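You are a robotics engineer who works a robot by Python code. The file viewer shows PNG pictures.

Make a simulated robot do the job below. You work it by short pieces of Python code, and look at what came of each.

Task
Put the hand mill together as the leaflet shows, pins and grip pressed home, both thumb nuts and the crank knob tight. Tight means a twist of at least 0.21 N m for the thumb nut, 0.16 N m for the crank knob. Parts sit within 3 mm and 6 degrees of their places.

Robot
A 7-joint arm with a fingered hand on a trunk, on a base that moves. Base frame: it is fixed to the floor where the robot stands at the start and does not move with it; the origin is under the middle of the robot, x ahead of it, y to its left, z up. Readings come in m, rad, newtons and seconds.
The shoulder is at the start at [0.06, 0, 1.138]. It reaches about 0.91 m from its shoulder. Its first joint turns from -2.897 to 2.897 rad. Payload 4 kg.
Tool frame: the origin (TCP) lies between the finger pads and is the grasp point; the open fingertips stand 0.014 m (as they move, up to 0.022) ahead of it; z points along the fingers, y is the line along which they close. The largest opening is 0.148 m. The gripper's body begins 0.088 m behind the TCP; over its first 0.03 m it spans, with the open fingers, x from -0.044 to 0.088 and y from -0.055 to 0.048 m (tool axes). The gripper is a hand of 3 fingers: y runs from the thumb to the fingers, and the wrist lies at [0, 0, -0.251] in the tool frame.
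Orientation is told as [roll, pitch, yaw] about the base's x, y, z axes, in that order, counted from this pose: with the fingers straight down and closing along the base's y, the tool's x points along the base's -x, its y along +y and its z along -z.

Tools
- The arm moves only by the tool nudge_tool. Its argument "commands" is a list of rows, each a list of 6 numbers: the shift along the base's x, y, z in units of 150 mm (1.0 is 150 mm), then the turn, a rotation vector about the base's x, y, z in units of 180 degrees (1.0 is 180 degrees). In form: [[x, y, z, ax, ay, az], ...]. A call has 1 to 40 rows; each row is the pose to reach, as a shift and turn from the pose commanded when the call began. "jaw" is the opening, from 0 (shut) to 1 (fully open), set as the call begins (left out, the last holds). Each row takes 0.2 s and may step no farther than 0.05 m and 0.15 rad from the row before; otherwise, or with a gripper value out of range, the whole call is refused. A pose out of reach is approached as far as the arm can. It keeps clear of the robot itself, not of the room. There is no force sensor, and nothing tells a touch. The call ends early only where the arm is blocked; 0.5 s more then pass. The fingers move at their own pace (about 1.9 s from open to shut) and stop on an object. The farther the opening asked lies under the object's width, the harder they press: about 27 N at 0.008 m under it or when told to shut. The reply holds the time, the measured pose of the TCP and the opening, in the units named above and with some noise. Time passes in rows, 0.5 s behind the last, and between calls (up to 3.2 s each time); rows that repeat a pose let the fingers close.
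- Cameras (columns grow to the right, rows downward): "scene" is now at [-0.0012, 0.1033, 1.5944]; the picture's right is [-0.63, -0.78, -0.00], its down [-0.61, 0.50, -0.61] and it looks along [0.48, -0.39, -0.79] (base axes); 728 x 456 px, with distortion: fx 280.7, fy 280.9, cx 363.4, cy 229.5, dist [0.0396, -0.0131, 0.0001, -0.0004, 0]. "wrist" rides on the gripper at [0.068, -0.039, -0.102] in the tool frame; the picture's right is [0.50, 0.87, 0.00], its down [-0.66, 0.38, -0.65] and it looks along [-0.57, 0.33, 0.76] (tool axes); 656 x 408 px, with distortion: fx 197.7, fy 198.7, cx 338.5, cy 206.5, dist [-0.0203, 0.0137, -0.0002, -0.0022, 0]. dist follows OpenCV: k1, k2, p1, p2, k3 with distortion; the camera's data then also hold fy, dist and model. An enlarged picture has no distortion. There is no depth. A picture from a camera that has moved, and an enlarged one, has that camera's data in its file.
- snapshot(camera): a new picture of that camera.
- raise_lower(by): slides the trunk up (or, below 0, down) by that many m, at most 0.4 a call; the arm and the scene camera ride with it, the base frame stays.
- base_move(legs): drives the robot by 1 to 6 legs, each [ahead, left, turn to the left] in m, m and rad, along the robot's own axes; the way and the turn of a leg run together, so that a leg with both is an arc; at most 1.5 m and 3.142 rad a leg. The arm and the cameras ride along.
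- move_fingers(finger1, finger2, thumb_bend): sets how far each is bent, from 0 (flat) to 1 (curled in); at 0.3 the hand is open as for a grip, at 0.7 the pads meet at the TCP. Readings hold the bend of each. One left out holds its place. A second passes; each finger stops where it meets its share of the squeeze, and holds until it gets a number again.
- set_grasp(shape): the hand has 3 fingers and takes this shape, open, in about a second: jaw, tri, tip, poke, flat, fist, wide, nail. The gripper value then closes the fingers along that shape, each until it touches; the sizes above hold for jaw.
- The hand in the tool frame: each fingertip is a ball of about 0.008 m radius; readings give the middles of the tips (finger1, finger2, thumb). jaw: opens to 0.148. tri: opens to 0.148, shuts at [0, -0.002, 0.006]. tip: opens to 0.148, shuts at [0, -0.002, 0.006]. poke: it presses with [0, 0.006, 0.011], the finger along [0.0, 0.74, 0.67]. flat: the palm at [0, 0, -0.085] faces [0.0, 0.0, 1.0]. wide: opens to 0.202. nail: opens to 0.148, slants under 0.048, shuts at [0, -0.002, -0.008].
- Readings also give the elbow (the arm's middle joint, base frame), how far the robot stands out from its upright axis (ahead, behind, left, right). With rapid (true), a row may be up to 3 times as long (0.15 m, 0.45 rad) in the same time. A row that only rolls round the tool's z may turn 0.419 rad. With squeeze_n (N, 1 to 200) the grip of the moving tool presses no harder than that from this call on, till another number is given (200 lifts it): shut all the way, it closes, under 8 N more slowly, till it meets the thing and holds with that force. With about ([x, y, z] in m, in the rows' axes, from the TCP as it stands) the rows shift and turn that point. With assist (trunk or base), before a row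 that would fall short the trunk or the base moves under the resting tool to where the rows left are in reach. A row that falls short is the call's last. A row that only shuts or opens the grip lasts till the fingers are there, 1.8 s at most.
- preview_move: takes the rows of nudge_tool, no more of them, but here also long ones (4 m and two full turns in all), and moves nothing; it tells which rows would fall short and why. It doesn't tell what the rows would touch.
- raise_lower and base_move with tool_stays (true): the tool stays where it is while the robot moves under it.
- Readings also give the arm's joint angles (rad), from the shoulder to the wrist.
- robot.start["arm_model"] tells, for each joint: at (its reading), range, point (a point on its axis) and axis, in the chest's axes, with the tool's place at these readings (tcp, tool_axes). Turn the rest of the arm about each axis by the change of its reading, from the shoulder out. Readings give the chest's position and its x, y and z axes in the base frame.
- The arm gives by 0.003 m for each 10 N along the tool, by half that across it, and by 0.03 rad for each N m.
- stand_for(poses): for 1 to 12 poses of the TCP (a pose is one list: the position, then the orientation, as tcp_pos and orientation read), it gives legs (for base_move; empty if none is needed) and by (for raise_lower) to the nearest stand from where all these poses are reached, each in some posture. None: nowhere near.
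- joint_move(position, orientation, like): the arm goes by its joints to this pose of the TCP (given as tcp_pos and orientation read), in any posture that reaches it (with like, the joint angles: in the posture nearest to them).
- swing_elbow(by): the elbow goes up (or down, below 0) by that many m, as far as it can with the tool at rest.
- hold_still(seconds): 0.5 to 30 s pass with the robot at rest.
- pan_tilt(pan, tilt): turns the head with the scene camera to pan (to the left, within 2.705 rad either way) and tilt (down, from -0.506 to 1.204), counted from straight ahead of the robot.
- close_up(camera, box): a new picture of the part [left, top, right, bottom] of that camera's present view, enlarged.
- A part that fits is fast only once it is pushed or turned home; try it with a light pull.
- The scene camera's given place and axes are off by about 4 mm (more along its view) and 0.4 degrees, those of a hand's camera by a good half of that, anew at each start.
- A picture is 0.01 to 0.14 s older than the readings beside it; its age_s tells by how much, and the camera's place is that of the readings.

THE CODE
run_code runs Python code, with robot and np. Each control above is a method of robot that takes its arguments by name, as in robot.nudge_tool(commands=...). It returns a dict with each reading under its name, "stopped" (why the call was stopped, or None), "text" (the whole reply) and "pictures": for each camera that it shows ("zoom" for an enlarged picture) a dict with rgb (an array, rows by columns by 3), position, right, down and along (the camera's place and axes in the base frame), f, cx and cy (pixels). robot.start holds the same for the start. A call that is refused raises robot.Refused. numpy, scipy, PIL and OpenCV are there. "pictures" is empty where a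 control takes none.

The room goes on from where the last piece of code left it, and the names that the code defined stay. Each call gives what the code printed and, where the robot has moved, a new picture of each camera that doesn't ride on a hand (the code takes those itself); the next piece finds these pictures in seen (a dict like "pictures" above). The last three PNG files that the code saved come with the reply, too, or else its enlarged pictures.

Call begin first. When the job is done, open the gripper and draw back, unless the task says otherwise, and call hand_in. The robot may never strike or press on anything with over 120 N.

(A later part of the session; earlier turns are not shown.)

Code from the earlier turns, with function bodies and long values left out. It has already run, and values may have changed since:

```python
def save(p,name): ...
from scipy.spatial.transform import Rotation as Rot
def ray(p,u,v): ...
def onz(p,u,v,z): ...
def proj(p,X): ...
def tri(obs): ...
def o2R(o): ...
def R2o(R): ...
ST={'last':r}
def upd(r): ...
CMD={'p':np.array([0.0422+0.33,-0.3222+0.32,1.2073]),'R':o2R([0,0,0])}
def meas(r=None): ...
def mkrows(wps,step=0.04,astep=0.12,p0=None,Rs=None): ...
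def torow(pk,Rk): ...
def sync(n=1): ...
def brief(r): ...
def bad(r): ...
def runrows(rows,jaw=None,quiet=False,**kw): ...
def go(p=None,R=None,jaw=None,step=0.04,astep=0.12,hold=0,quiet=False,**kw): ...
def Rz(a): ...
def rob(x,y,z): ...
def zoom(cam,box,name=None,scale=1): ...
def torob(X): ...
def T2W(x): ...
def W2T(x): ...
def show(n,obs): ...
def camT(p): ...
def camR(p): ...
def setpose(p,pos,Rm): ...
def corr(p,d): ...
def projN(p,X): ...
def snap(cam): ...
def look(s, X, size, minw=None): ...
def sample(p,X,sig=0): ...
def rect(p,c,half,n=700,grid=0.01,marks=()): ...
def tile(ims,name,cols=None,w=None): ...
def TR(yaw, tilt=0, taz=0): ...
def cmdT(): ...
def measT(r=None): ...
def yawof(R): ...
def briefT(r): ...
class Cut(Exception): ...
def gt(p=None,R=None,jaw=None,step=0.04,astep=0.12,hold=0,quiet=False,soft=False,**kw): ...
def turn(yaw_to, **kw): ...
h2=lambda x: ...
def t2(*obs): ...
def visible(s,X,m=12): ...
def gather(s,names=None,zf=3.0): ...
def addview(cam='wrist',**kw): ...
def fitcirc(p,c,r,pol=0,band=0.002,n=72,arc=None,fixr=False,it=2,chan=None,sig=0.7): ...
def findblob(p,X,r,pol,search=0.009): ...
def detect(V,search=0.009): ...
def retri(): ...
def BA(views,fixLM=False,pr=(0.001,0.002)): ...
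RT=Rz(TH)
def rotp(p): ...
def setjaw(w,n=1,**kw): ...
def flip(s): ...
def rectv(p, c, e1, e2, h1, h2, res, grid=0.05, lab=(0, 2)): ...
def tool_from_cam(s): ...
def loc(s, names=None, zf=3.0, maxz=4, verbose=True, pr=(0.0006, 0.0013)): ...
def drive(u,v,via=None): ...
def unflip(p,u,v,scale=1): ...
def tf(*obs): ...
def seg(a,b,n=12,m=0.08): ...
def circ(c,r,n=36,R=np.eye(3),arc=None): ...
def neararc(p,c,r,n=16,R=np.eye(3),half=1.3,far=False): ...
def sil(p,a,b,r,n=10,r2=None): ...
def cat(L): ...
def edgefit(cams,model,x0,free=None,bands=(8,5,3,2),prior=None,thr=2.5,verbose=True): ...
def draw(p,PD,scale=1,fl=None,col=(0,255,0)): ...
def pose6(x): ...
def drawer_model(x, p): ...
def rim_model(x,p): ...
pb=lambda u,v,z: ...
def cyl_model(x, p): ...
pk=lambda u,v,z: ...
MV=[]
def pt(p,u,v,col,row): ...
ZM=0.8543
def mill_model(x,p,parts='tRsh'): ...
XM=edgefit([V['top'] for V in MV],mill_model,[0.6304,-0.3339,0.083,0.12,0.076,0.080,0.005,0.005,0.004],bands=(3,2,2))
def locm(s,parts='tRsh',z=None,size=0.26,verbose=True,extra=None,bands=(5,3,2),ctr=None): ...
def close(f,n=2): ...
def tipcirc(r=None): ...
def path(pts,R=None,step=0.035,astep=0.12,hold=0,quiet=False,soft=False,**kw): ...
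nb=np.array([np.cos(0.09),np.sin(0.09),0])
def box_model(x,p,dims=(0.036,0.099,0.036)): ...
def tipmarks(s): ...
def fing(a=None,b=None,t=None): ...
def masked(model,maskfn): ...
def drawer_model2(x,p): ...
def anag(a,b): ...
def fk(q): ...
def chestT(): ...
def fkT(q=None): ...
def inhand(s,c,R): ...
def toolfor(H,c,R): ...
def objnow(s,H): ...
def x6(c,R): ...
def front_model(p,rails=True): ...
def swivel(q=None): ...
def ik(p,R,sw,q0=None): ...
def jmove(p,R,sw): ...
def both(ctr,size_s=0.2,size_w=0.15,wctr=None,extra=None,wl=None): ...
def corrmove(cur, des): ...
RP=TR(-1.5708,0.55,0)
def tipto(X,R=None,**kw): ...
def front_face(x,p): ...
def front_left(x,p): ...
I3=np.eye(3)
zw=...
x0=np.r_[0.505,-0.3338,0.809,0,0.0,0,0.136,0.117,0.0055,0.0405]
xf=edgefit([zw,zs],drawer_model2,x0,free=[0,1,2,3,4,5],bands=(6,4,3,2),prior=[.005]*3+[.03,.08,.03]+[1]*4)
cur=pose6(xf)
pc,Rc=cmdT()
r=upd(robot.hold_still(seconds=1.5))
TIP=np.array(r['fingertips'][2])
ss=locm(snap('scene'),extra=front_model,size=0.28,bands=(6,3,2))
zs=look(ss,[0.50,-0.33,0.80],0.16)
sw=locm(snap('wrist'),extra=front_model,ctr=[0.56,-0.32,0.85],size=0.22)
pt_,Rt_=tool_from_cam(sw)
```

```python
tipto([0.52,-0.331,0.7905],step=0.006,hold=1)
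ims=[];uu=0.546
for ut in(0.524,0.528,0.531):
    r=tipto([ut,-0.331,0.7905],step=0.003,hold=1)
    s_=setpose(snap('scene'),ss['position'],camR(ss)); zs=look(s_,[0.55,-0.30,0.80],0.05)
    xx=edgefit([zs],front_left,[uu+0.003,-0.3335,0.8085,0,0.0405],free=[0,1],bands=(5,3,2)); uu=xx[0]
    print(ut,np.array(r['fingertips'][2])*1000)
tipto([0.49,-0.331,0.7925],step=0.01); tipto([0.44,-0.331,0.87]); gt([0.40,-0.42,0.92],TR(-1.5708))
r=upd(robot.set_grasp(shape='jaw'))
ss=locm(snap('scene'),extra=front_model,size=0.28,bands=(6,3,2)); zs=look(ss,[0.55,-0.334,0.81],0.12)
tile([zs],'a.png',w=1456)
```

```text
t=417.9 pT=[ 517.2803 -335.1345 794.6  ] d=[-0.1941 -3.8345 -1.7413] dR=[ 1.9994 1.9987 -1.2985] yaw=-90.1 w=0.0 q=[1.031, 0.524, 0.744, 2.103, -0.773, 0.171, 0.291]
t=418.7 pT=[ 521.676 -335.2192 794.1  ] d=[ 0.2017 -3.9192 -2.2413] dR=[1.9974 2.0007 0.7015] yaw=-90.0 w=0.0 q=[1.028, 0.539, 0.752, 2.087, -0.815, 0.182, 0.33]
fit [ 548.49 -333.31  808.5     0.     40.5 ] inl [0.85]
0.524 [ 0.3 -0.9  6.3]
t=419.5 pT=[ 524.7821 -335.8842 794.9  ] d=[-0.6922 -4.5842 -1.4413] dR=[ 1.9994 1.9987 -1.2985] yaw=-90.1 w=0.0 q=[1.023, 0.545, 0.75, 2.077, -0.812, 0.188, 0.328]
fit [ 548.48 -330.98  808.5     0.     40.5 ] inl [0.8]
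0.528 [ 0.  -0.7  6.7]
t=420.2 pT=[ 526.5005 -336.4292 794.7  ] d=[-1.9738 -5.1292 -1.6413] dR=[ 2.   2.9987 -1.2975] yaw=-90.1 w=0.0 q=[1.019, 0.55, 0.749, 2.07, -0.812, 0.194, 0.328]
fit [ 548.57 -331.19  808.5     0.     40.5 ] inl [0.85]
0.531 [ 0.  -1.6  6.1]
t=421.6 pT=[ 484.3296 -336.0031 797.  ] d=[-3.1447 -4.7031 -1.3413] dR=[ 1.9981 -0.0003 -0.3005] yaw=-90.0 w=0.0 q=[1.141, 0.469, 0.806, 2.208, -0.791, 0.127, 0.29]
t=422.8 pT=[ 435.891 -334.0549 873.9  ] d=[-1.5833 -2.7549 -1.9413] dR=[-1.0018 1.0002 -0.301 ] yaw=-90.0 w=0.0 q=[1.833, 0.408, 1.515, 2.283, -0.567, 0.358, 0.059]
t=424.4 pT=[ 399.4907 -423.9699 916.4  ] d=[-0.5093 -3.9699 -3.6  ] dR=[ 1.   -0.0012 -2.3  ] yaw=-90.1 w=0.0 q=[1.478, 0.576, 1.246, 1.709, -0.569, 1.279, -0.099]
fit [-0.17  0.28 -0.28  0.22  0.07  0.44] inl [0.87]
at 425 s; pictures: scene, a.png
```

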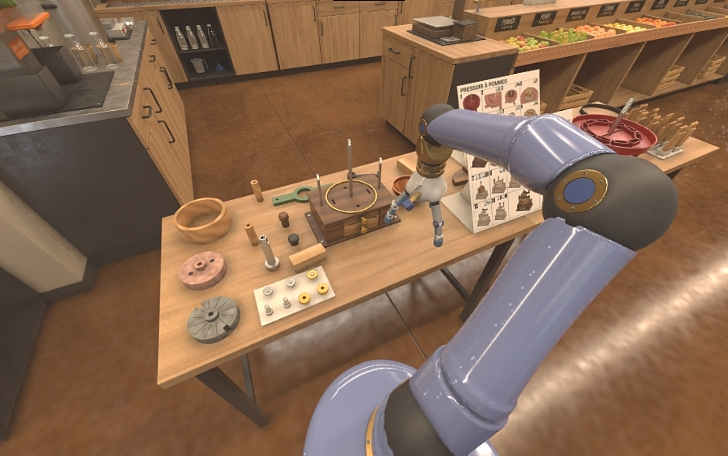

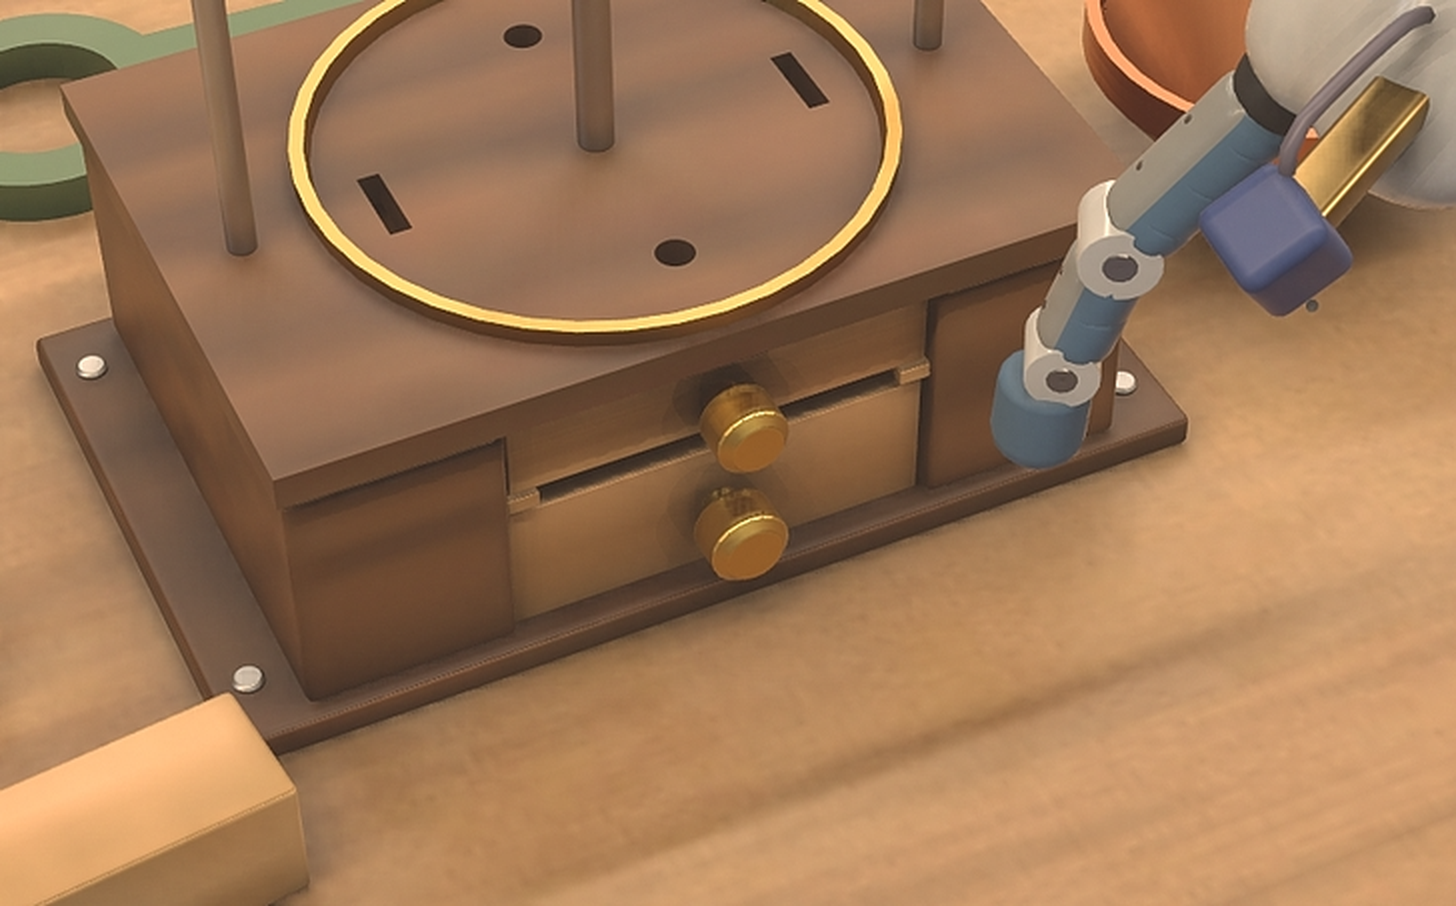

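```python
def onv(p,u,v,vv):
    o,d=ray(p,u,v); return o+d*(vv-o[1])/d[1]
print(onv(zs,h2(754),h2(443),-0.3338),onv(zs,h2(748),h2(550),-0.3338))
print(onz(zs,h2(514),h2(622),0.768),onz(zs,h2(916),h2(485),0.768),onz(zs,h2(400),h2(669),0.768),onz(zs,h2(1000),h2(462),0.768))
print(onz(zs,h2(754),h2(443),0.8278),onz(zs,h2(748),h2(550),0.7883))
rectv(zs,[0.5535,-0.334,0.808],[0,-1,0],[0,0,1],0.085,0.05,0.00012,grid=0.01).save('a.png')
```

```text
[ 0.534  -0.3338  0.8281] [ 0.5373 -0.3338  0.7864]
[ 0.556  -0.2749  0.768 ] [ 0.5558 -0.3934  0.768 ] [ 0.5534 -0.2419  0.768 ] [ 0.5538 -0.4183  0.768 ]
[ 0.5343 -0.3339  0.8278] [ 0.5357 -0.333   0.7883]
at 425 s; pictures: a.png
```

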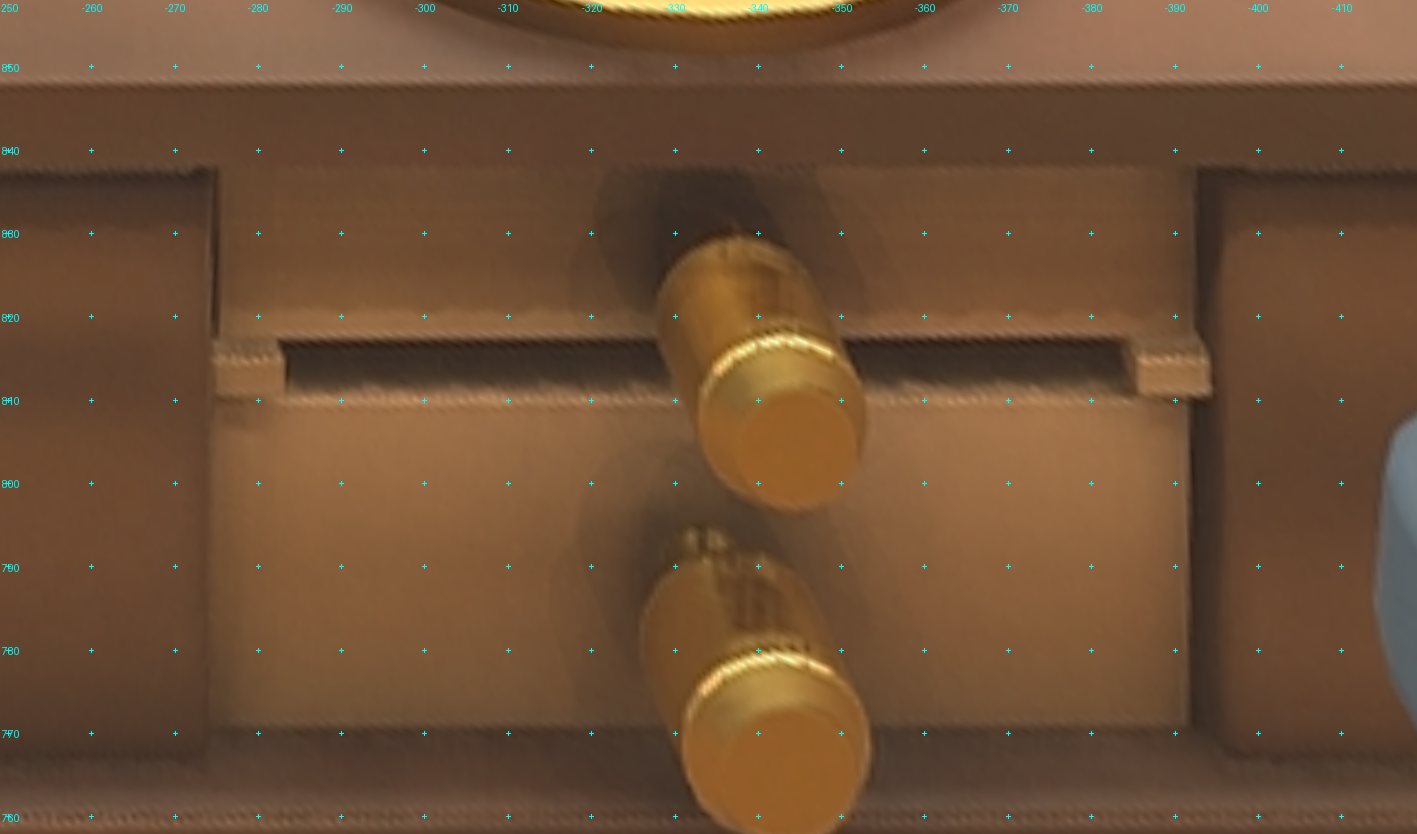

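```python
def resync(s=None,w=0.6):
    s=s or snap('wrist'); p,R=tool_from_cam(s); pm,Rm=measT()
    p=w*p+(1-w)*pm; R=Rot.from_rotvec(Rot.from_matrix(R@Rm.T).as_rotvec()*w).as_matrix()@Rm
    pc,Rc=cmdT(); print('resync',(p-pc)*1000,Rot.from_matrix(R@Rc.T).as_rotvec()*1000)
    CMD['p'],CMD['R']=T2W(p),RT@R
resync()
r=upd(robot.raise_lower(by=0.1)); sync()
nb1=np.array([np.cos(0.11),np.sin(0.11),0]); BL1=np.array([0.515,-0.148,0.788])+0.009*nb1
gt([0.45,-0.30,1.0],jaw=0.07/0.148,squeeze_n=8); path([[0.50,-0.15,0.97]],TR(-1.5708+0.11)); gt(BL1+[0,0,0.05],hold=1)
s=snap('wrist'); resync(s); print(swivel())
tile([flip(s),rect(look(s,[0.515,-0.148,0.79],0.12),[0.515,-0.148,0.796],0.06,600,0.01,tipmarks(s))],'a.png')
```

```text
resync [-1.5183 -4.1738 -3.6945] [-2.4481  1.3571 -1.8485]
t=428.4 pT=[ 450.4287 -298.9488 1001.1  ] d=[0.4287 1.0512 1.1  ] dR=[-3.9954 2.0092 -0.004 ] yaw=-90.1 w=0.0863 q=[1.159, 0.564, 1.21, 1.752, -0.564, 1.229, 0.209]
t=430.0 pT=[ 501.2765 -149.8074 970.4  ] d=[1.2765 0.1926 0.4  ] dR=[-5.2951 2.4417 -3.3075] yaw=-83.9 w=0.0697 q=[0.677, 0.688, 1.103, 1.644, -0.649, 1.229, 0.464]
t=431.5 pT=[ 522.7618 -145.2735 833.8  ] d=[-1.1839 1.7385 -4.2  ] dR=[-1.2142 1.8777 0.699 ] yaw=-83.7 w=0.0697 q=[0.546, 0.916, 0.915, 1.681, -0.852, 0.995, 0.576]
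resync [-1.4929  2.5028 -3.5802] [-1.7962  0.8219  1.7888]
-39.030093257964076
at 432 s; pictures: scene, a.png
```

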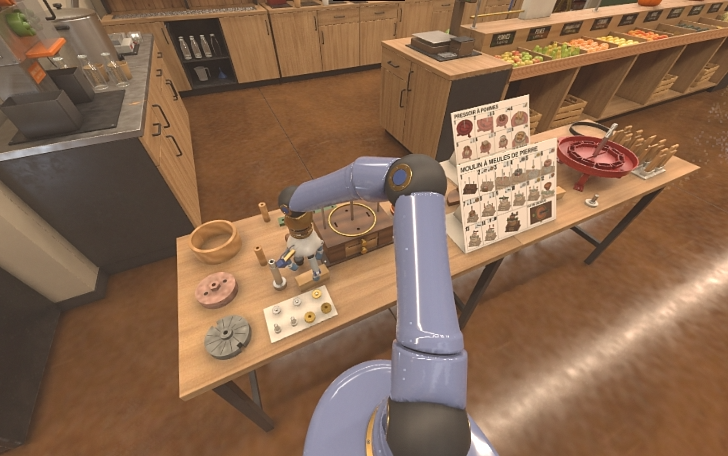

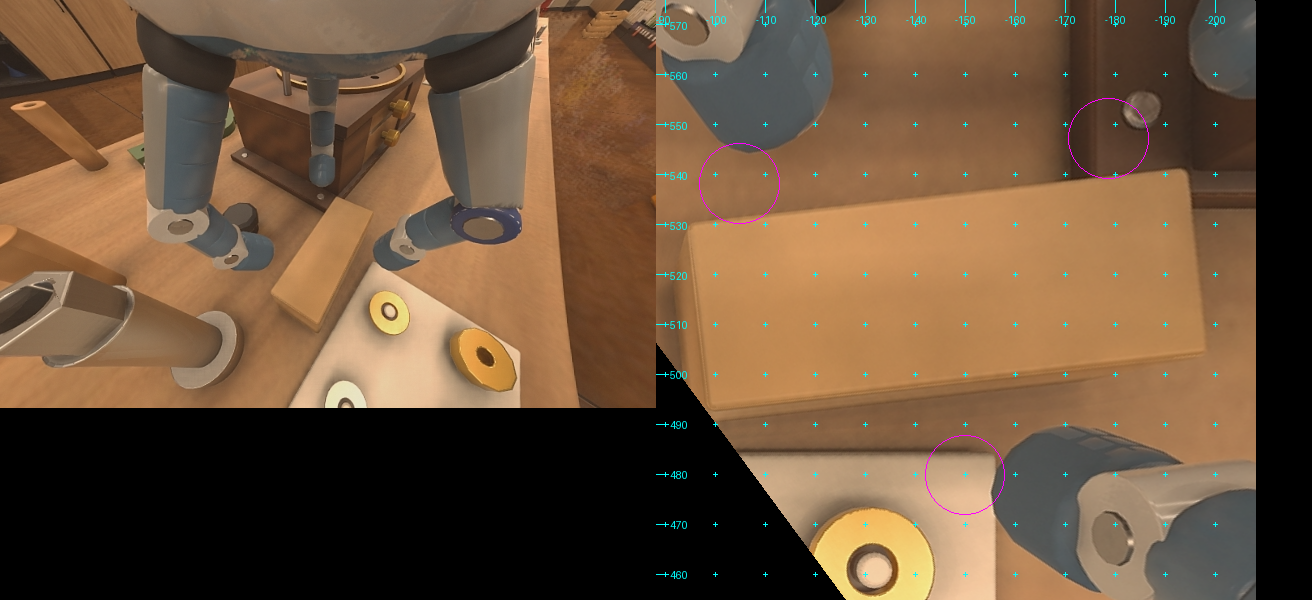

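```python
BL1=np.array([0.517,-0.1465,0.788])+0.010*nb1
gt(BL1+[0,0,0.04],hold=1); gt(BL1,step=0.012,hold=1)
r=close(9)
gt(BL1+[0,0,0.025],step=0.008); print(np.array(ST['last']['fingertips'])*1000)
BL2=np.array([0.481,-0.2515,0.788])+0.011*nb
path([BL1+[0,0,0.05],[BL2[0],BL1[1]-0.01,0.84],(BL2+[0,0,0.05],TR(-1.481)),BL2+[0,0,0.012]],step=0.025); print(np.array(ST['last']['fingertips'])*1000)
gt(BL2+[0,0,-0.002],step=0.004,hold=1)
r=setjaw(0.072,3)
gt(BL2+[0,0,0.05],step=0.015)
s=snap('wrist'); z=look(s,[0.483,-0.2535,0.79],0.12)
gt([0.46,-0.22,0.93])
tile([flip(s),rect(z,[0.483,-0.2535,0.796],0.06,600)],'a.png')
```

```text
t=432.1 pT=[ 527.6231 -144.8076 830.1  ] d=[0.6836 0.5946 2.1  ] dR=[ 0.3587 3.043 -1.0937] yaw=-83.7 w=0.0697 q=[0.532, 0.934, 0.906, 1.658, -0.855, 0.995, 0.571]
t=433.2 pT=[ 527.7359 -145.9199 789.8  ] d=[ 0.7963 -0.5177 1.8  ] dR=[ 0.5807 1.0553 -1.091 ] yaw=-83.7 w=0.0697 q=[0.508, 1.002, 0.862, 1.658, -0.918, 0.937, 0.607]
closed w 0.0498 [[ 24.   13.2   6.2]
 [-23.6  13.9   6.1]
 [  0.3 -38.1   6. ]]
t=435.9 pT=[ 528.6432 -146.1786 814.7  ] d=[ 1.7036 -0.7763 1.7  ] dR=[ 0.8027 -0.9323 -1.0883] yaw=-83.7 w=0.0451 q=[0.524, 0.96, 0.887, 1.656, -0.88, 0.972, 0.581]
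[[ 14.6  11.9   4. ]
 [-17.9  11.7   4.9]
 [ -0.7 -36.8   6.5]]
t=438.1 pT=[ 492.3767 -250.626  803.7  ] d=[ 0.4212 -0.1147 3.7  ] dR=[-1.2663 2.8977 0.8985] yaw=-84.8 w=0.0444 q=[0.787, 0.922, 0.885, 1.796, -0.909, 0.897, 0.443]
[[ 13.4  10.7   3.4]
 [-15.1  10.8   4.8]
 [ -0.2 -38.2   6.2]]
t=439.1 pT=[ 493.6831 -251.1858 792.8  ] d=[ 1.7276 -0.6745 6.8  ] dR=[-1.4465 4.8895 0.8975] yaw=-84.8 w=0.0451 q=[0.768, 0.942, 0.86, 1.789, -0.923, 0.88, 0.452]
t=442.2 pT=[ 492.5043 -252.1504 841.3  ] d=[ 0.5488 -1.6391 3.3  ] dR=[-1.2663 2.8977 0.8985] yaw=-84.8 w=0.0721 q=[0.826, 0.86, 0.942, 1.791, -0.848, 0.958, 0.401]
t=443.2 pT=[ 462.9995 -220.5929 934.1  ] d=[ 2.9995 -0.5929 4.1  ] dR=[-2.082  0.8157 0.899 ] yaw=-84.8 w=0.0721 q=[0.92, 0.646, 1.121, 1.854, -0.663, 1.079, 0.375]
at 443 s; pictures: scene, a.png
```

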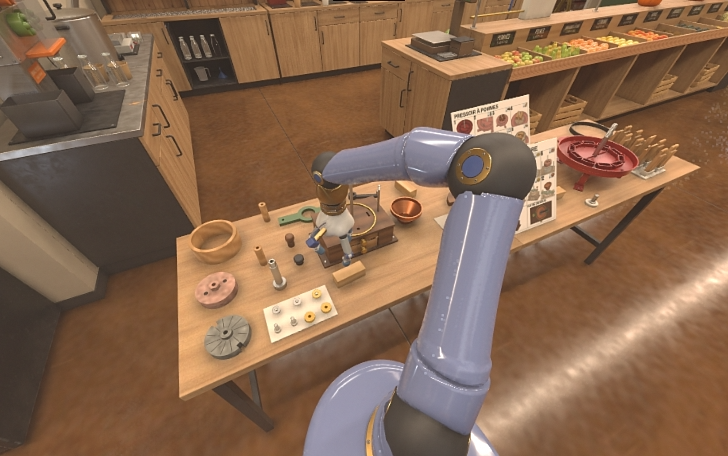

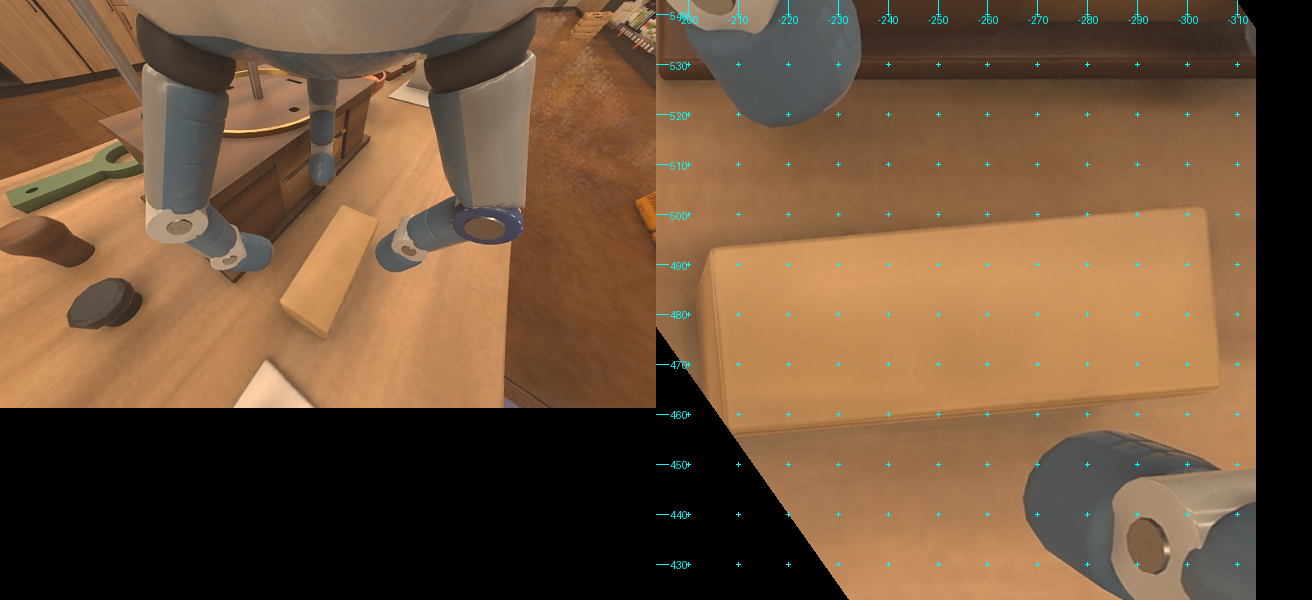

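```python
CMD['p']=CMD['p']+T2W([0.001,-0.0005,0.003])
gt([0.43,-0.10,0.93],jaw=1.0); gt([0.40,-0.05,0.90],TR(-0.52)); gt([0.385,-0.03,0.865],hold=2)
c1=loc(snap('wrist')); pz1=look(c1,[0.405,-0.03,0.78],0.06); pz1b=look(c1,[0.43,-0.12,0.775],0.08)
gt([0.385,-0.03,0.92]); gt([0.405,0.0,0.92],TR(-2.09)); gt([0.405,0.01,0.865],hold=2)
c2=loc(snap('wrist')); pz2=look(c2,[0.405,-0.03,0.78],0.06)
tile([flip(pz1),flip(pz2)],'a.png',cols=1,w=1312); tile([flip(c1),flip(c2),flip(pz1b)],'b.png',cols=2)
```

```text
t=444.6 pT=[432.0941 -99.4109 931.  ] d=[2.0941 0.5891 1.  ] dR=[-1.2663 2.8977 0.8985] yaw=-84.8 w=0.1463 q=[0.695, 0.592, 1.154, 1.951, -0.634, 1.03, 0.667]
t=446.8 pT=[401.0324 -50.1928 900.7  ] d=[ 1.0324 -0.1928 0.7  ] dR=[ 0.6107 -4.9626 -2.094 ] yaw=-29.9 w=0.1461 q=[0.644, 0.75, 1.295, 2.053, -0.864, 1.04, 0.045]
t=447.7 pT=[385.7227 -31.4005 865.7  ] d=[ 0.7227 -1.4005 0.7  ] dR=[-0.9964 -1.7341 -3.1  ] yaw=-30.0 w=0.1461 q=[0.543, 0.791, 1.215, 2.098, -0.946, 0.967, 0.168]
loc ['nut1', 'nut2', 'w2', 'w3', 'w1', 'run2'] dx [-0.34  0.05 -0.56 -0.65  1.16  0.6 ] maxres 0.5
t=448.6 pT=[386.1348 -31.3856 922.1  ] d=[ 1.1348 -1.3856 2.1  ] dR=[ 0.2394 -3.5976 -3.097 ] yaw=-30.0 w=0.1461 q=[0.637, 0.702, 1.351, 2.056, -0.805, 1.068, 0.07]
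t=451.8 pT=[406.7259  0.0549 920.  ] d=[1.7259 0.0549 0.  ] dR=[-0.7398 2.73  -3.102 ] yaw=-119.9 w=0.1461 q=[0.295, 0.525, 0.939, 1.936, -0.52, 0.946, 1.424]
t=452.8 pT=[404.8905  8.5802 863.7  ] d=[-0.1095 -1.4198 -1.3  ] dR=[0.1232 2.2327 0.899 ] yaw=-119.7 w=0.1461 q=[0.199, 0.632, 0.848, 1.97, -0.642, 0.833, 1.532]
loc ['w1', 'w2', 'nut1', 'w3', 'nut2', 'sp2', 'br1'] dx [ 0.29  0.69 -1.13 -1.01 -1.14  0.16] maxres 1.5
at 453 s; pictures: scene, a.png, b.png
```

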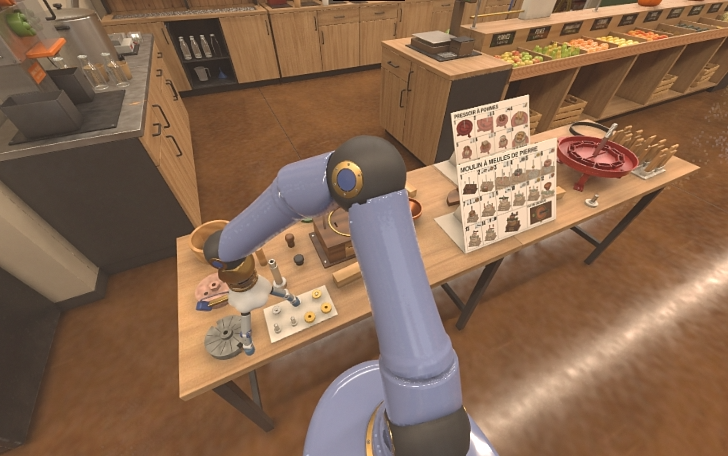

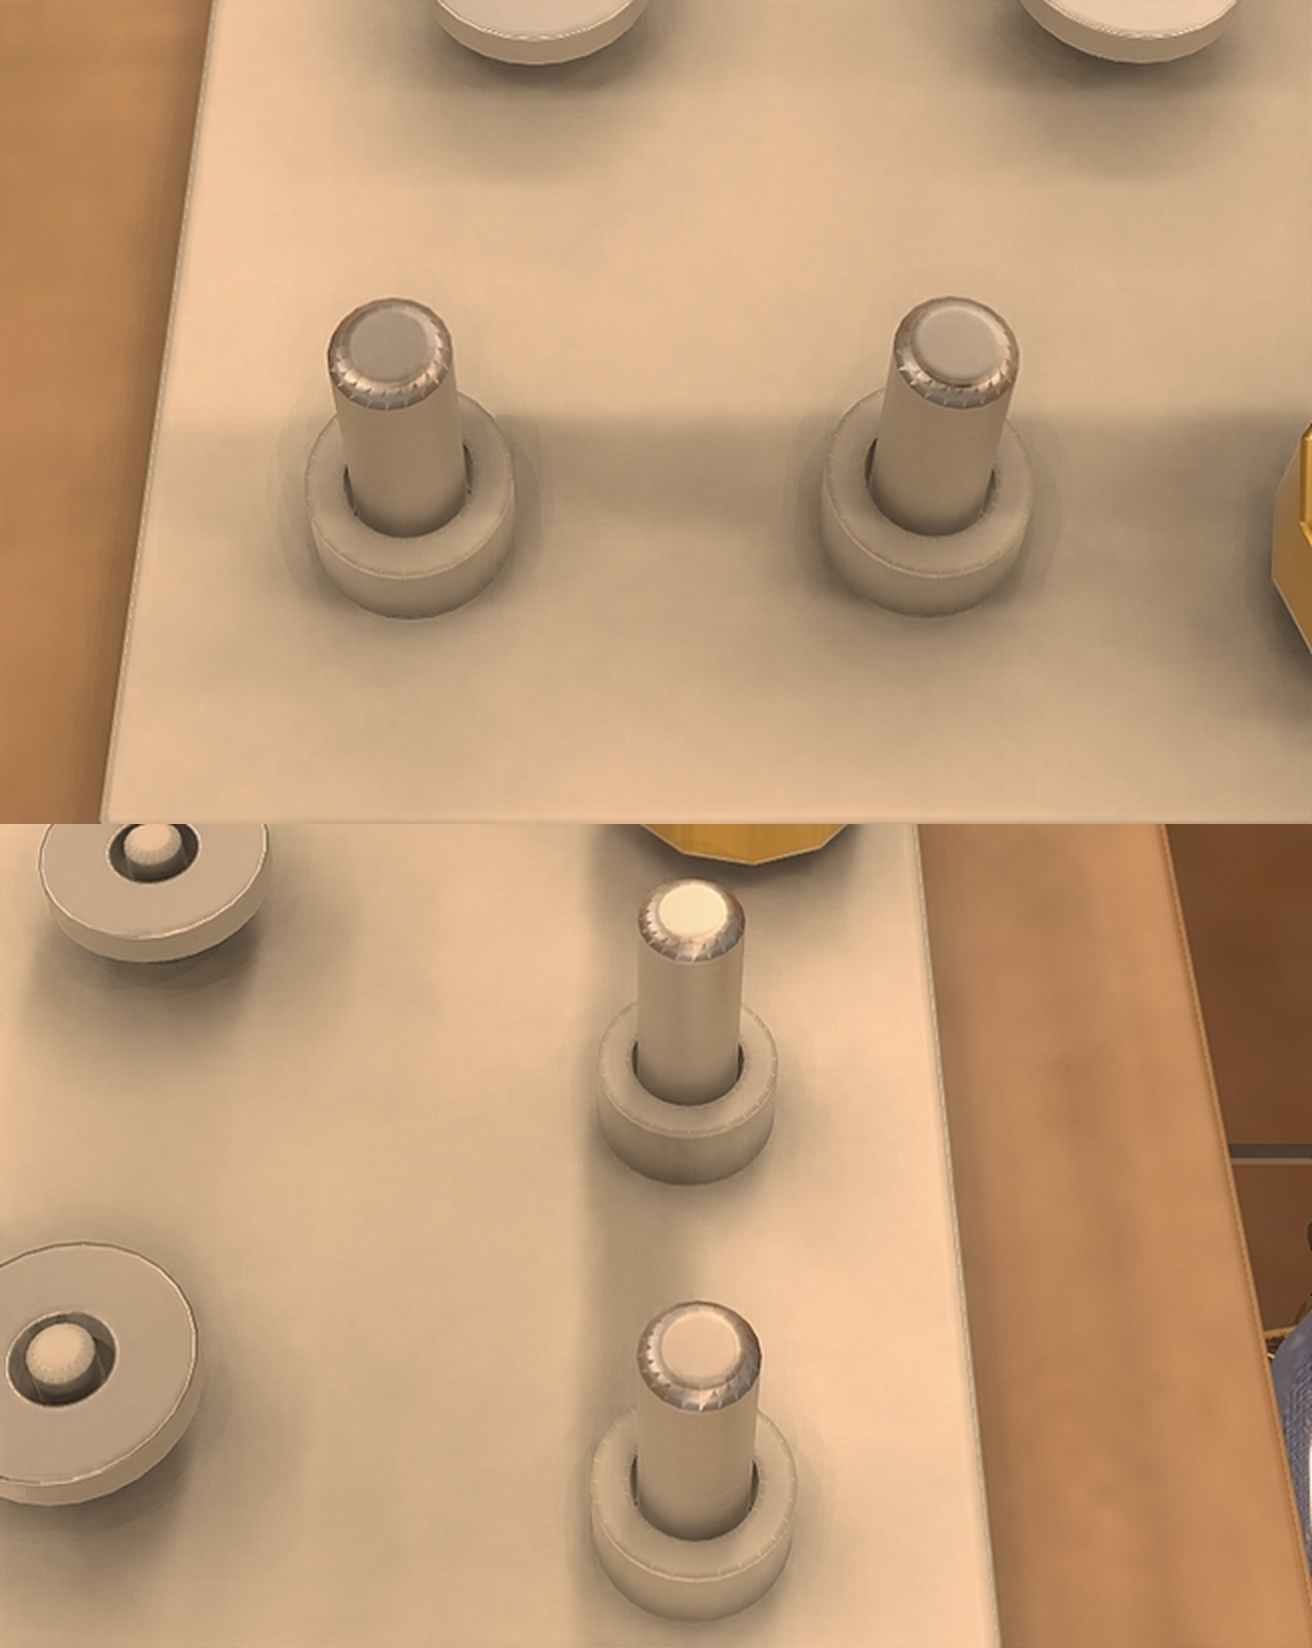

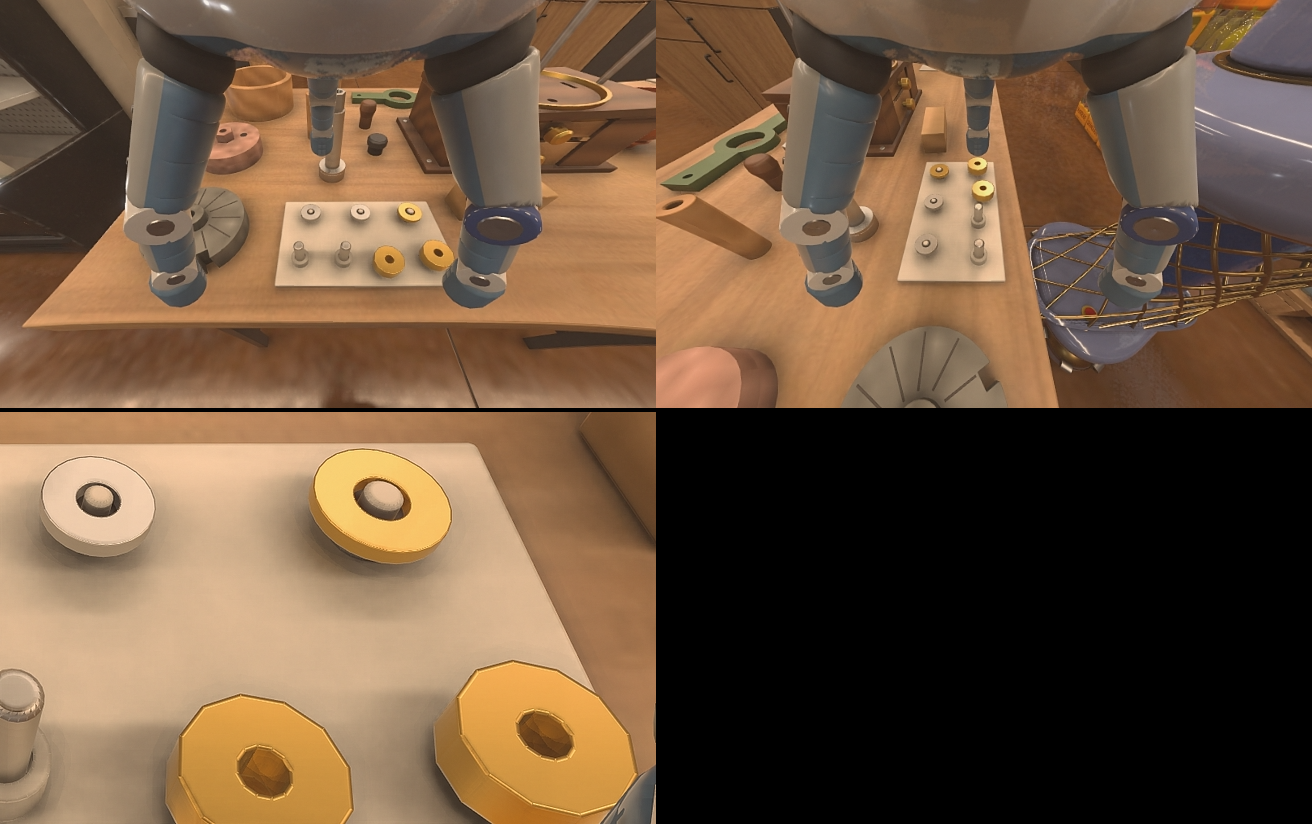

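```python
def f2(p,u,v,oy=0): return (p,*unflip(p,u,v-oy,2))
PA=tri([f2(pz1,390,344),f2(pz2,699,1346,824)]);PB=tri([f2(pz1,957,343),f2(pz2,692,910,824)]);print(PA,PB)
PA,PB=PA[0],PB[0]
def cup_model(x,p):
    c=lambda z:np.array([x[0],x[1],z])
    return cat([neararc(p,c(x[2]),x[3],20),neararc(p,c(x[4]),x[3],20),sil(p,c(x[2]+0.004),c(x[6]-0.003),x[5],8),circ(c(x[6]),x[7],24)])
for P_ in(PA,PB):
    xc=edgefit([pz1,pz2],cup_model,[P_[0],P_[1],0.772,0.009,0.764,0.005,P_[2],0.0035],bands=(6,4,3,2))
tile([draw(pz1,cup_model(xc,pz1)),draw(pz2,cup_model(xc,pz2))],'a.png')
z=setpose([z for z,g in MV[0]['Z'] if 'hF' in g][0],*MV[0]['pose']); print(z['position'])
I=rect(z,[0.5808,-0.3339,ZM],0.012,600,0.002); 
from PIL import ImageOps
z2=setpose([z for z,g in MV[1]['Z'] if 'hF' in g][0],*MV[1]['pose']); print(z2['position'])
tile([I.point(lambda v:min(255,v*2.5)),rect(z2,[0.5808,-0.3339,ZM],0.012,600,0.002).point(lambda v:min(255,v*2.5))],'b.png')
```

```text
(array([ 0.4018, -0.0088,  0.7973]), [0.0, 0.0]) (array([ 0.4018, -0.0536,  0.7975]), [0.0001, 0.0001])
fit [401.75  -8.64 773.93   9.08 765.62   4.91 797.87   3.98] inl [0.7, 0.8]
fit [401.85 -53.84 773.45   8.91 765.06   4.97 797.31   3.52] inl [0.56, 0.76]
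[ 0.4842 -0.3308  1.2002]
[ 0.6223 -0.1964  1.201 ]
at 453 s; pictures: a.png, b.png
```

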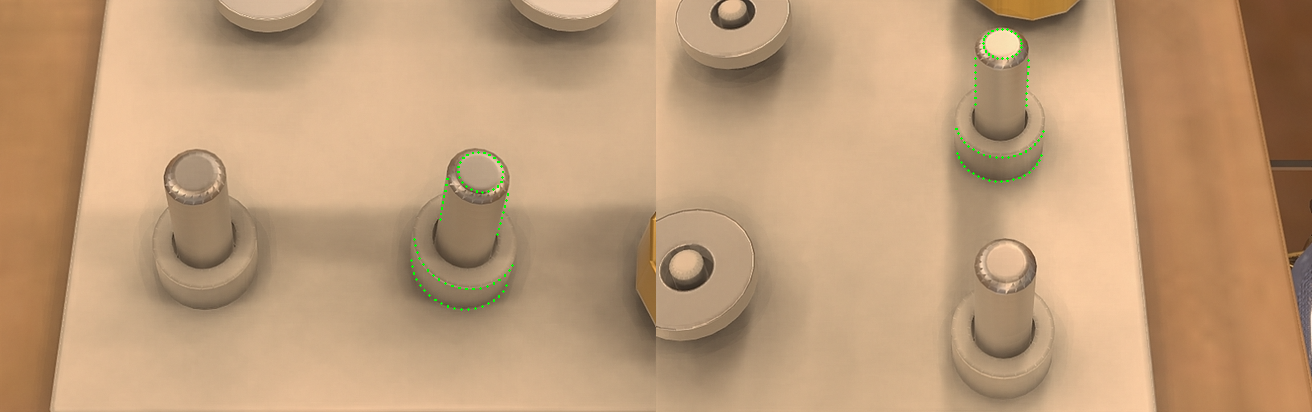

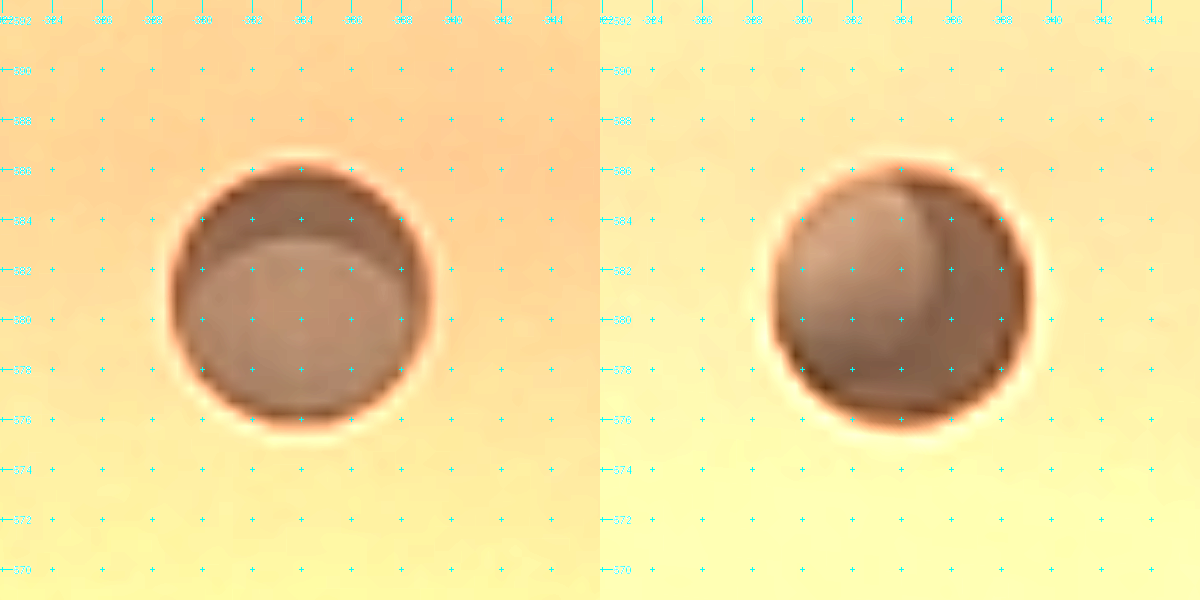

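```python
PA=np.array([0.4018,-0.0087,0.7975]);PB=np.array([0.4018,-0.0537,0.7975])
gt([0.39,-0.02,0.94],TR(-1.5708),jaw=0.024/0.148,squeeze_n=15)
drive(0.03,-0.19)
R1=TR(-1.5708,0.12,0)
def tcp_for(tipc,R): return np.array(tipc)-R@np.array([0,0,0.006])
gt(tcp_for(PB+[0,0,0.06],R1),R1); gt(tcp_for(PB+[0,0,0.022],R1),step=0.015,hold=2)
s=loc(snap('wrist')); pt_,Rt_=tool_from_cam(s); print((pt_-cmdT()[0])*1000,Rot.from_matrix(Rt_@R1.T).as_rotvec()*1000,swivel(),np.array(ST['last']['fingertips'])*1000)
tile([flip(s),draw(look(s,PB,0.06),cup_model([*PB[:2],0.7735,0.009,0.765,0.005,0.7975,0.0035],s))],'a.png')
```

```text
t=454.2 pT=[391.2043 -21.1803 939.  ] d=[ 1.2043 -1.1803 -1.  ] dR=[-0.0053 -2.   -5.3  ] yaw=-90.3 w=0.0756 q=[0.504, 0.511, 1.147, 1.998, -0.562, 0.991, 0.929]
robot [ 0.0283 -0.1914  1.0548] head 0.005526197012068579 None t=455.8 pT=[451.234 -27.59 939.4 ] d=[0. 0. 0.] dR=[0. 0. 0.] yaw=-90.4 w=0.0235 q=[0.501, 0.513, 1.143, 1.997, -0.564, 0.993, 0.932]
t=456.9 pT=[401.6055 -53.9825 860.4  ] d=[ 0.5237 -0.2825 -3.0569] dR=[ 0.0023 -2.   2.7  ] yaw=-89.8 w=0.0238 q=[0.428, 0.408, 0.977, 2.367, -0.792, 0.567, 1.178]
t=458.2 pT=[400.4172 -51.3071 823.4  ] d=[-0.6645 2.3929 -2.0569] dR=[-0.0004 -0.   2.7  ] yaw=-89.8 w=0.0238 q=[0.281, 0.503, 0.817, 2.377, -0.995, 0.497, 1.365]
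loc ['nut1', 'w2', 'nut2', 'w1'] dx [-0.29 -0.24 -0.02 -0.74  0.43  0.81] maxres 0.8
[-0.7404  2.2018 -3.5308] [-0.5461 -1.4312  0.0029] -20.60579912135414 [[ 17.5   9.8   5.8]
 [-16.7  10.7   6.3]
 [  0.7 -19.2   5.6]]
at 458 s; pictures: scene, a.png
```

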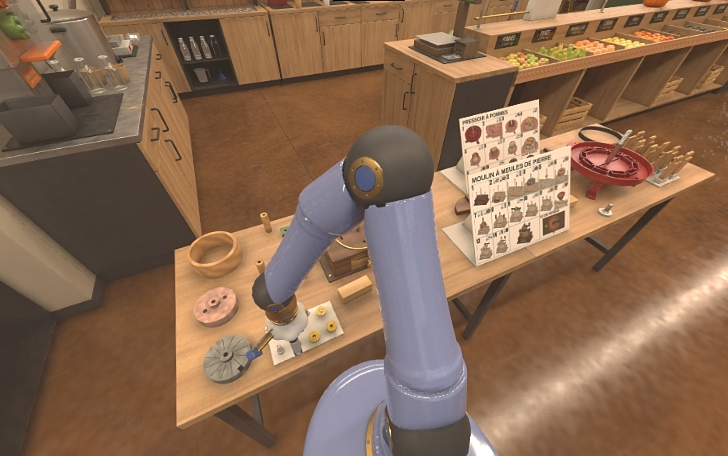

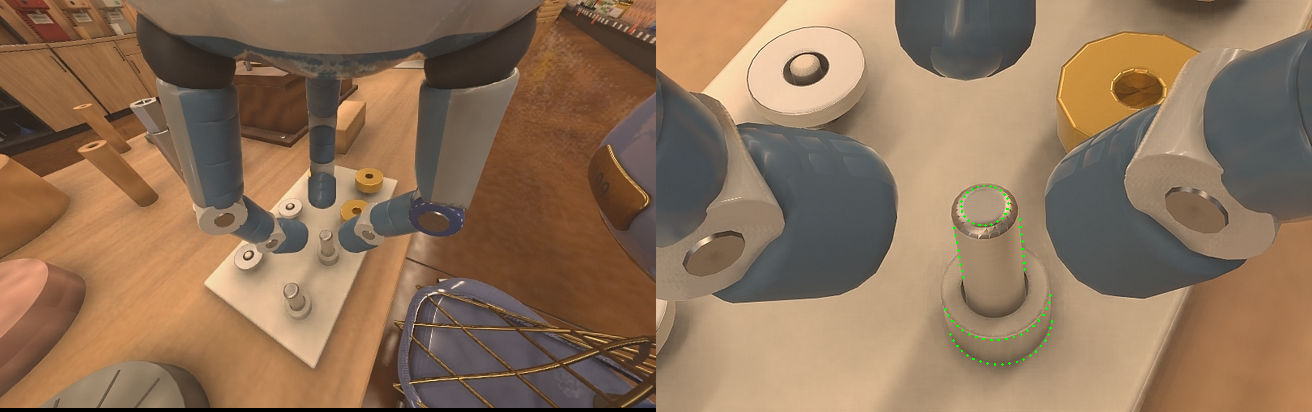

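```python
def setcmd(p,R): CMD['p'],CMD['R']=T2W(p),RT@R
def servo(p,R,locfn,tol=0.0004,rtol=0.004,n=4,step=0.01):
    p=np.array(p,float)
    for k in range(n):
        s=locfn(); pt,Rt=tool_from_cam(s); e=pt-p; er=Rot.from_matrix(Rt@R.T).as_rotvec()
        print(' servo err',(e*1000).round(2),(er*1000).round(1))
        if (np.linalg.norm(e)<tol and np.linalg.norm(er)<rtol) or k==n-1: setcmd(pt,Rt); return s
        setcmd(pt,Rt); gt(p,R,step=step,hold=1,quiet=True)
locL=lambda:loc(snap('wrist'),verbose=False)
setcmd(pt_,Rt_)
gt(tcp_for(PB+[0,0,0.012],R1),R1,hold=1)
s=servo(tcp_for(PB+[0,0,0.012],R1),R1,locL,n=2)
gt(tcp_for(PB+[0,0,-0.0075],R1),R1,step=0.006,hold=1)
s=servo(tcp_for(PB+[0,0,-0.0075],R1),R1,locL)
tile([draw(look(s,PB,0.06),cup_model([*PB[:2],0.7735,0.009,0.765,0.005,0.7975,0.0035],s))],'a.png')
```

```text
t=458.7 pT=[401.9123 -55.7674 817.7  ] d=[ 0.8306 -2.0674 2.2431] dR=[-0.0004 -0.   0.7  ] yaw=-90.0 w=0.0238 q=[0.265, 0.513, 0.791, 2.379, -1.021, 0.485, 1.384]
 servo err [0.12 0.27 1.  ] [-0.5 -1.1  0.5]
 servo err [-0.3  -0.88  0.34] [ 0.3 -1.   0.7]
t=460.6 pT=[401.0031 -54.7808 797.  ] d=[-0.0786 -1.0808 1.0431] dR=[-0.0004 -0.   2.7  ] yaw=-89.8 w=0.0238 q=[0.185, 0.557, 0.695, 2.382, -1.134, 0.436, 1.487]
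 servo err [-0.47 -1.02  0.2 ] [ 0.7 -1.5  1.7]
 servo err [0.55 0.98 0.31] [ 1.9  7.4 -1.2]
 servo err [0.33 0.28 0.18] [-0.3 -0.5  0.5]
 servo err [-0.02 -0.46  0.15] [ 0.6 -0.   1.2]
at 462 s; pictures: scene, a.png
```

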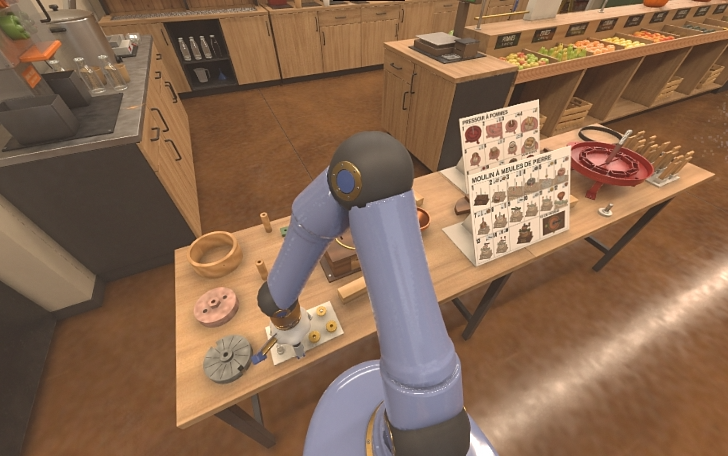

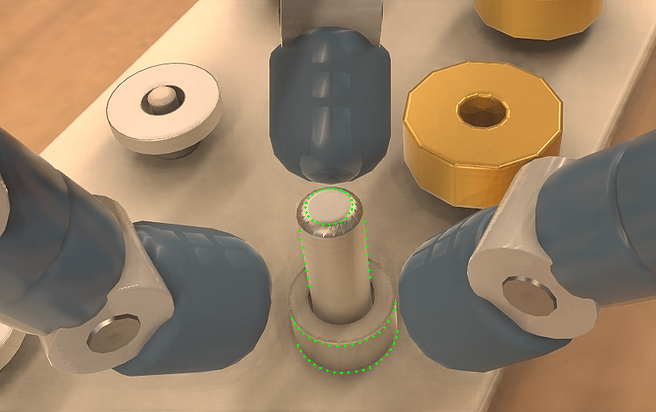

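```python
r=close(12)
s0=locL(); z0=look(s0,PB+[0,0,-0.012],0.05)
pc,Rc=cmdT(); gt(pc+[0,0,0.016],step=0.004,quiet=True); gt(pc+[0,0,0.06],step=0.015,hold=1); print(np.array(ST['last']['fingertips'])*1000)
s1=snap('wrist'); p0_,R0_=tool_from_cam(s0); p1_,R1_=tool_from_cam(s1); z1=look(s1,p1_+R1_@R0_.T@(PB+[0,0,-0.012]-p0_),0.05)
def pin_model(x,p):
    c,R=pose6([*x[:5],0]); a=R[:,2]   # c: top centre
    return cat([circ(c,0.0035,20,R),neararc(p,c-a*0.0015,0.005,12,R,1.2,far=True),sil(p,c-a*0.002,c-a*0.030,0.005,14),neararc(p,c-a*0.0305,0.005,12,R,1.2)])
HP=inhand(s0,PB,np.eye(3)); x0=x6(*objnow(s1,HP))
tile([anag(z0,z1),draw(z1,pin_model(x0,z1))],'a.png',cols=2)
```

```text
closed w 0.0065 [[  8.8   5.8   5.4]
 [ -9.5   5.4   5.2]
 [  0.1 -10.6   5.2]]
t=466.2 pT=[402.2689 -55.5604 855.5  ] d=[ 1.2033 -1.4019 -0.606 ] dR=[-1.6438 0.0294 -0.5354] yaw=-90.0 w=0.0065 q=[0.414, 0.428, 0.953, 2.368, -0.826, 0.559, 1.203]
[[ 8.8  5.8  5.4]
 [-8.9  4.5  5. ]
 [ 0.  -9.5  4.6]]
at 466 s; pictures: scene, a.png
```

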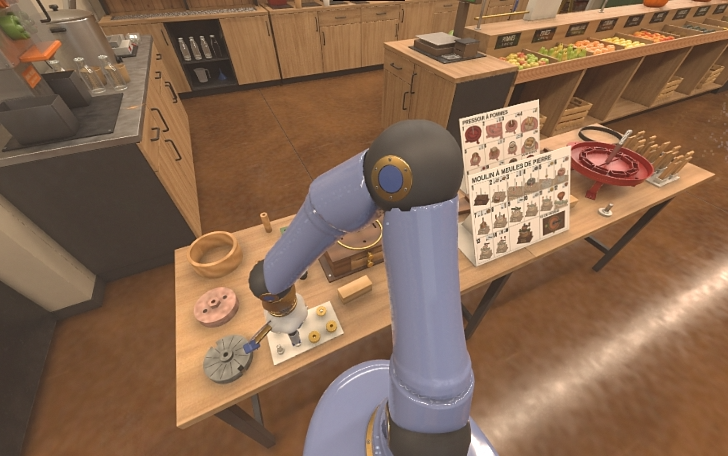

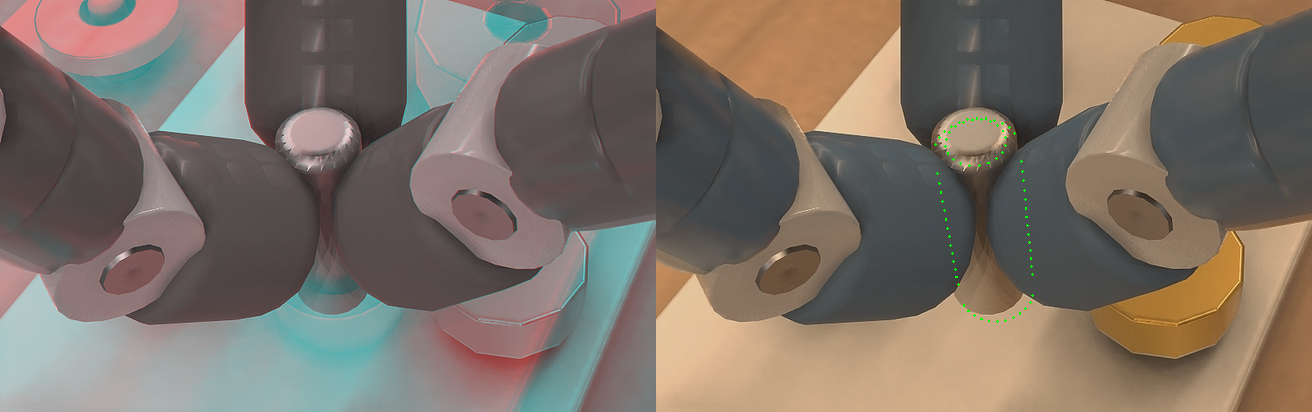

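```python
HF=np.array([XM[0]-0.04955,XM[1],ZM]);HB=np.array([XM[0]+0.04955,XM[1],ZM])
p,R=toolfor(HP,HF+[0,0,0.032+0.02],np.eye(3))
path([[0.42,-0.10,0.93],[0.48,-0.32,0.93],(p+[-0.03,0,0.005],R),(p,R)],step=0.03)
p,R=toolfor(HP,HF+[0,0,0.032+0.007],np.eye(3)); gt(p,R,step=0.006,hold=1); print(swivel())
r=upd(robot.pan_tilt(pan=-0.45,tilt=0.85))
sw,ss,zw,zs=both(HF+[0,0,0.02],size_s=0.05,size_w=0.05,wl=dict(size=0.2))
x0=x6(*objnow(sw,HP)); print(x0*1000)
tile([draw(zw,cat([pin_model(x0,zw),circ(HF,0.0052)]),1.5),draw(zs,cat([pin_model(x0,zs),circ(HF,0.0052)]),1.5),draw(sw['z'],mill_model(XM,sw['z']),1.5)],'a.png',cols=2,w=728)
```

```text
t=469.9 pT=[ 580.5524 -336.5496 908.  ] d=[ 0.585 -2.0771 3.2297] dR=[-1.5988 0.378  0.6221] yaw=-89.9 w=0.0062 q=[0.983, 0.771, 0.984, 1.681, -0.745, 0.976, 0.243]
t=471.1 pT=[ 579.8483 -335.1915 892.5  ] d=[-0.1191 -0.7191 0.7297] dR=[-1.5984 -0.6196 -2.3777] yaw=-90.1 w=0.0062 q=[0.984, 0.796, 0.979, 1.7, -0.782, 0.948, 0.267]
-37.05352990896813
fit [-0.23  0.42 -0.3   0.48  0.1  -0.53] inl [0.5]
fit [-0.15  0.12 -0.09  0.68 -0.08  0.21] inl [0.76]
[ 579.6205 -335.3511  892.853    -1.4296   -1.2398   -1.0686]
at 472 s; pictures: scene, a.png
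```

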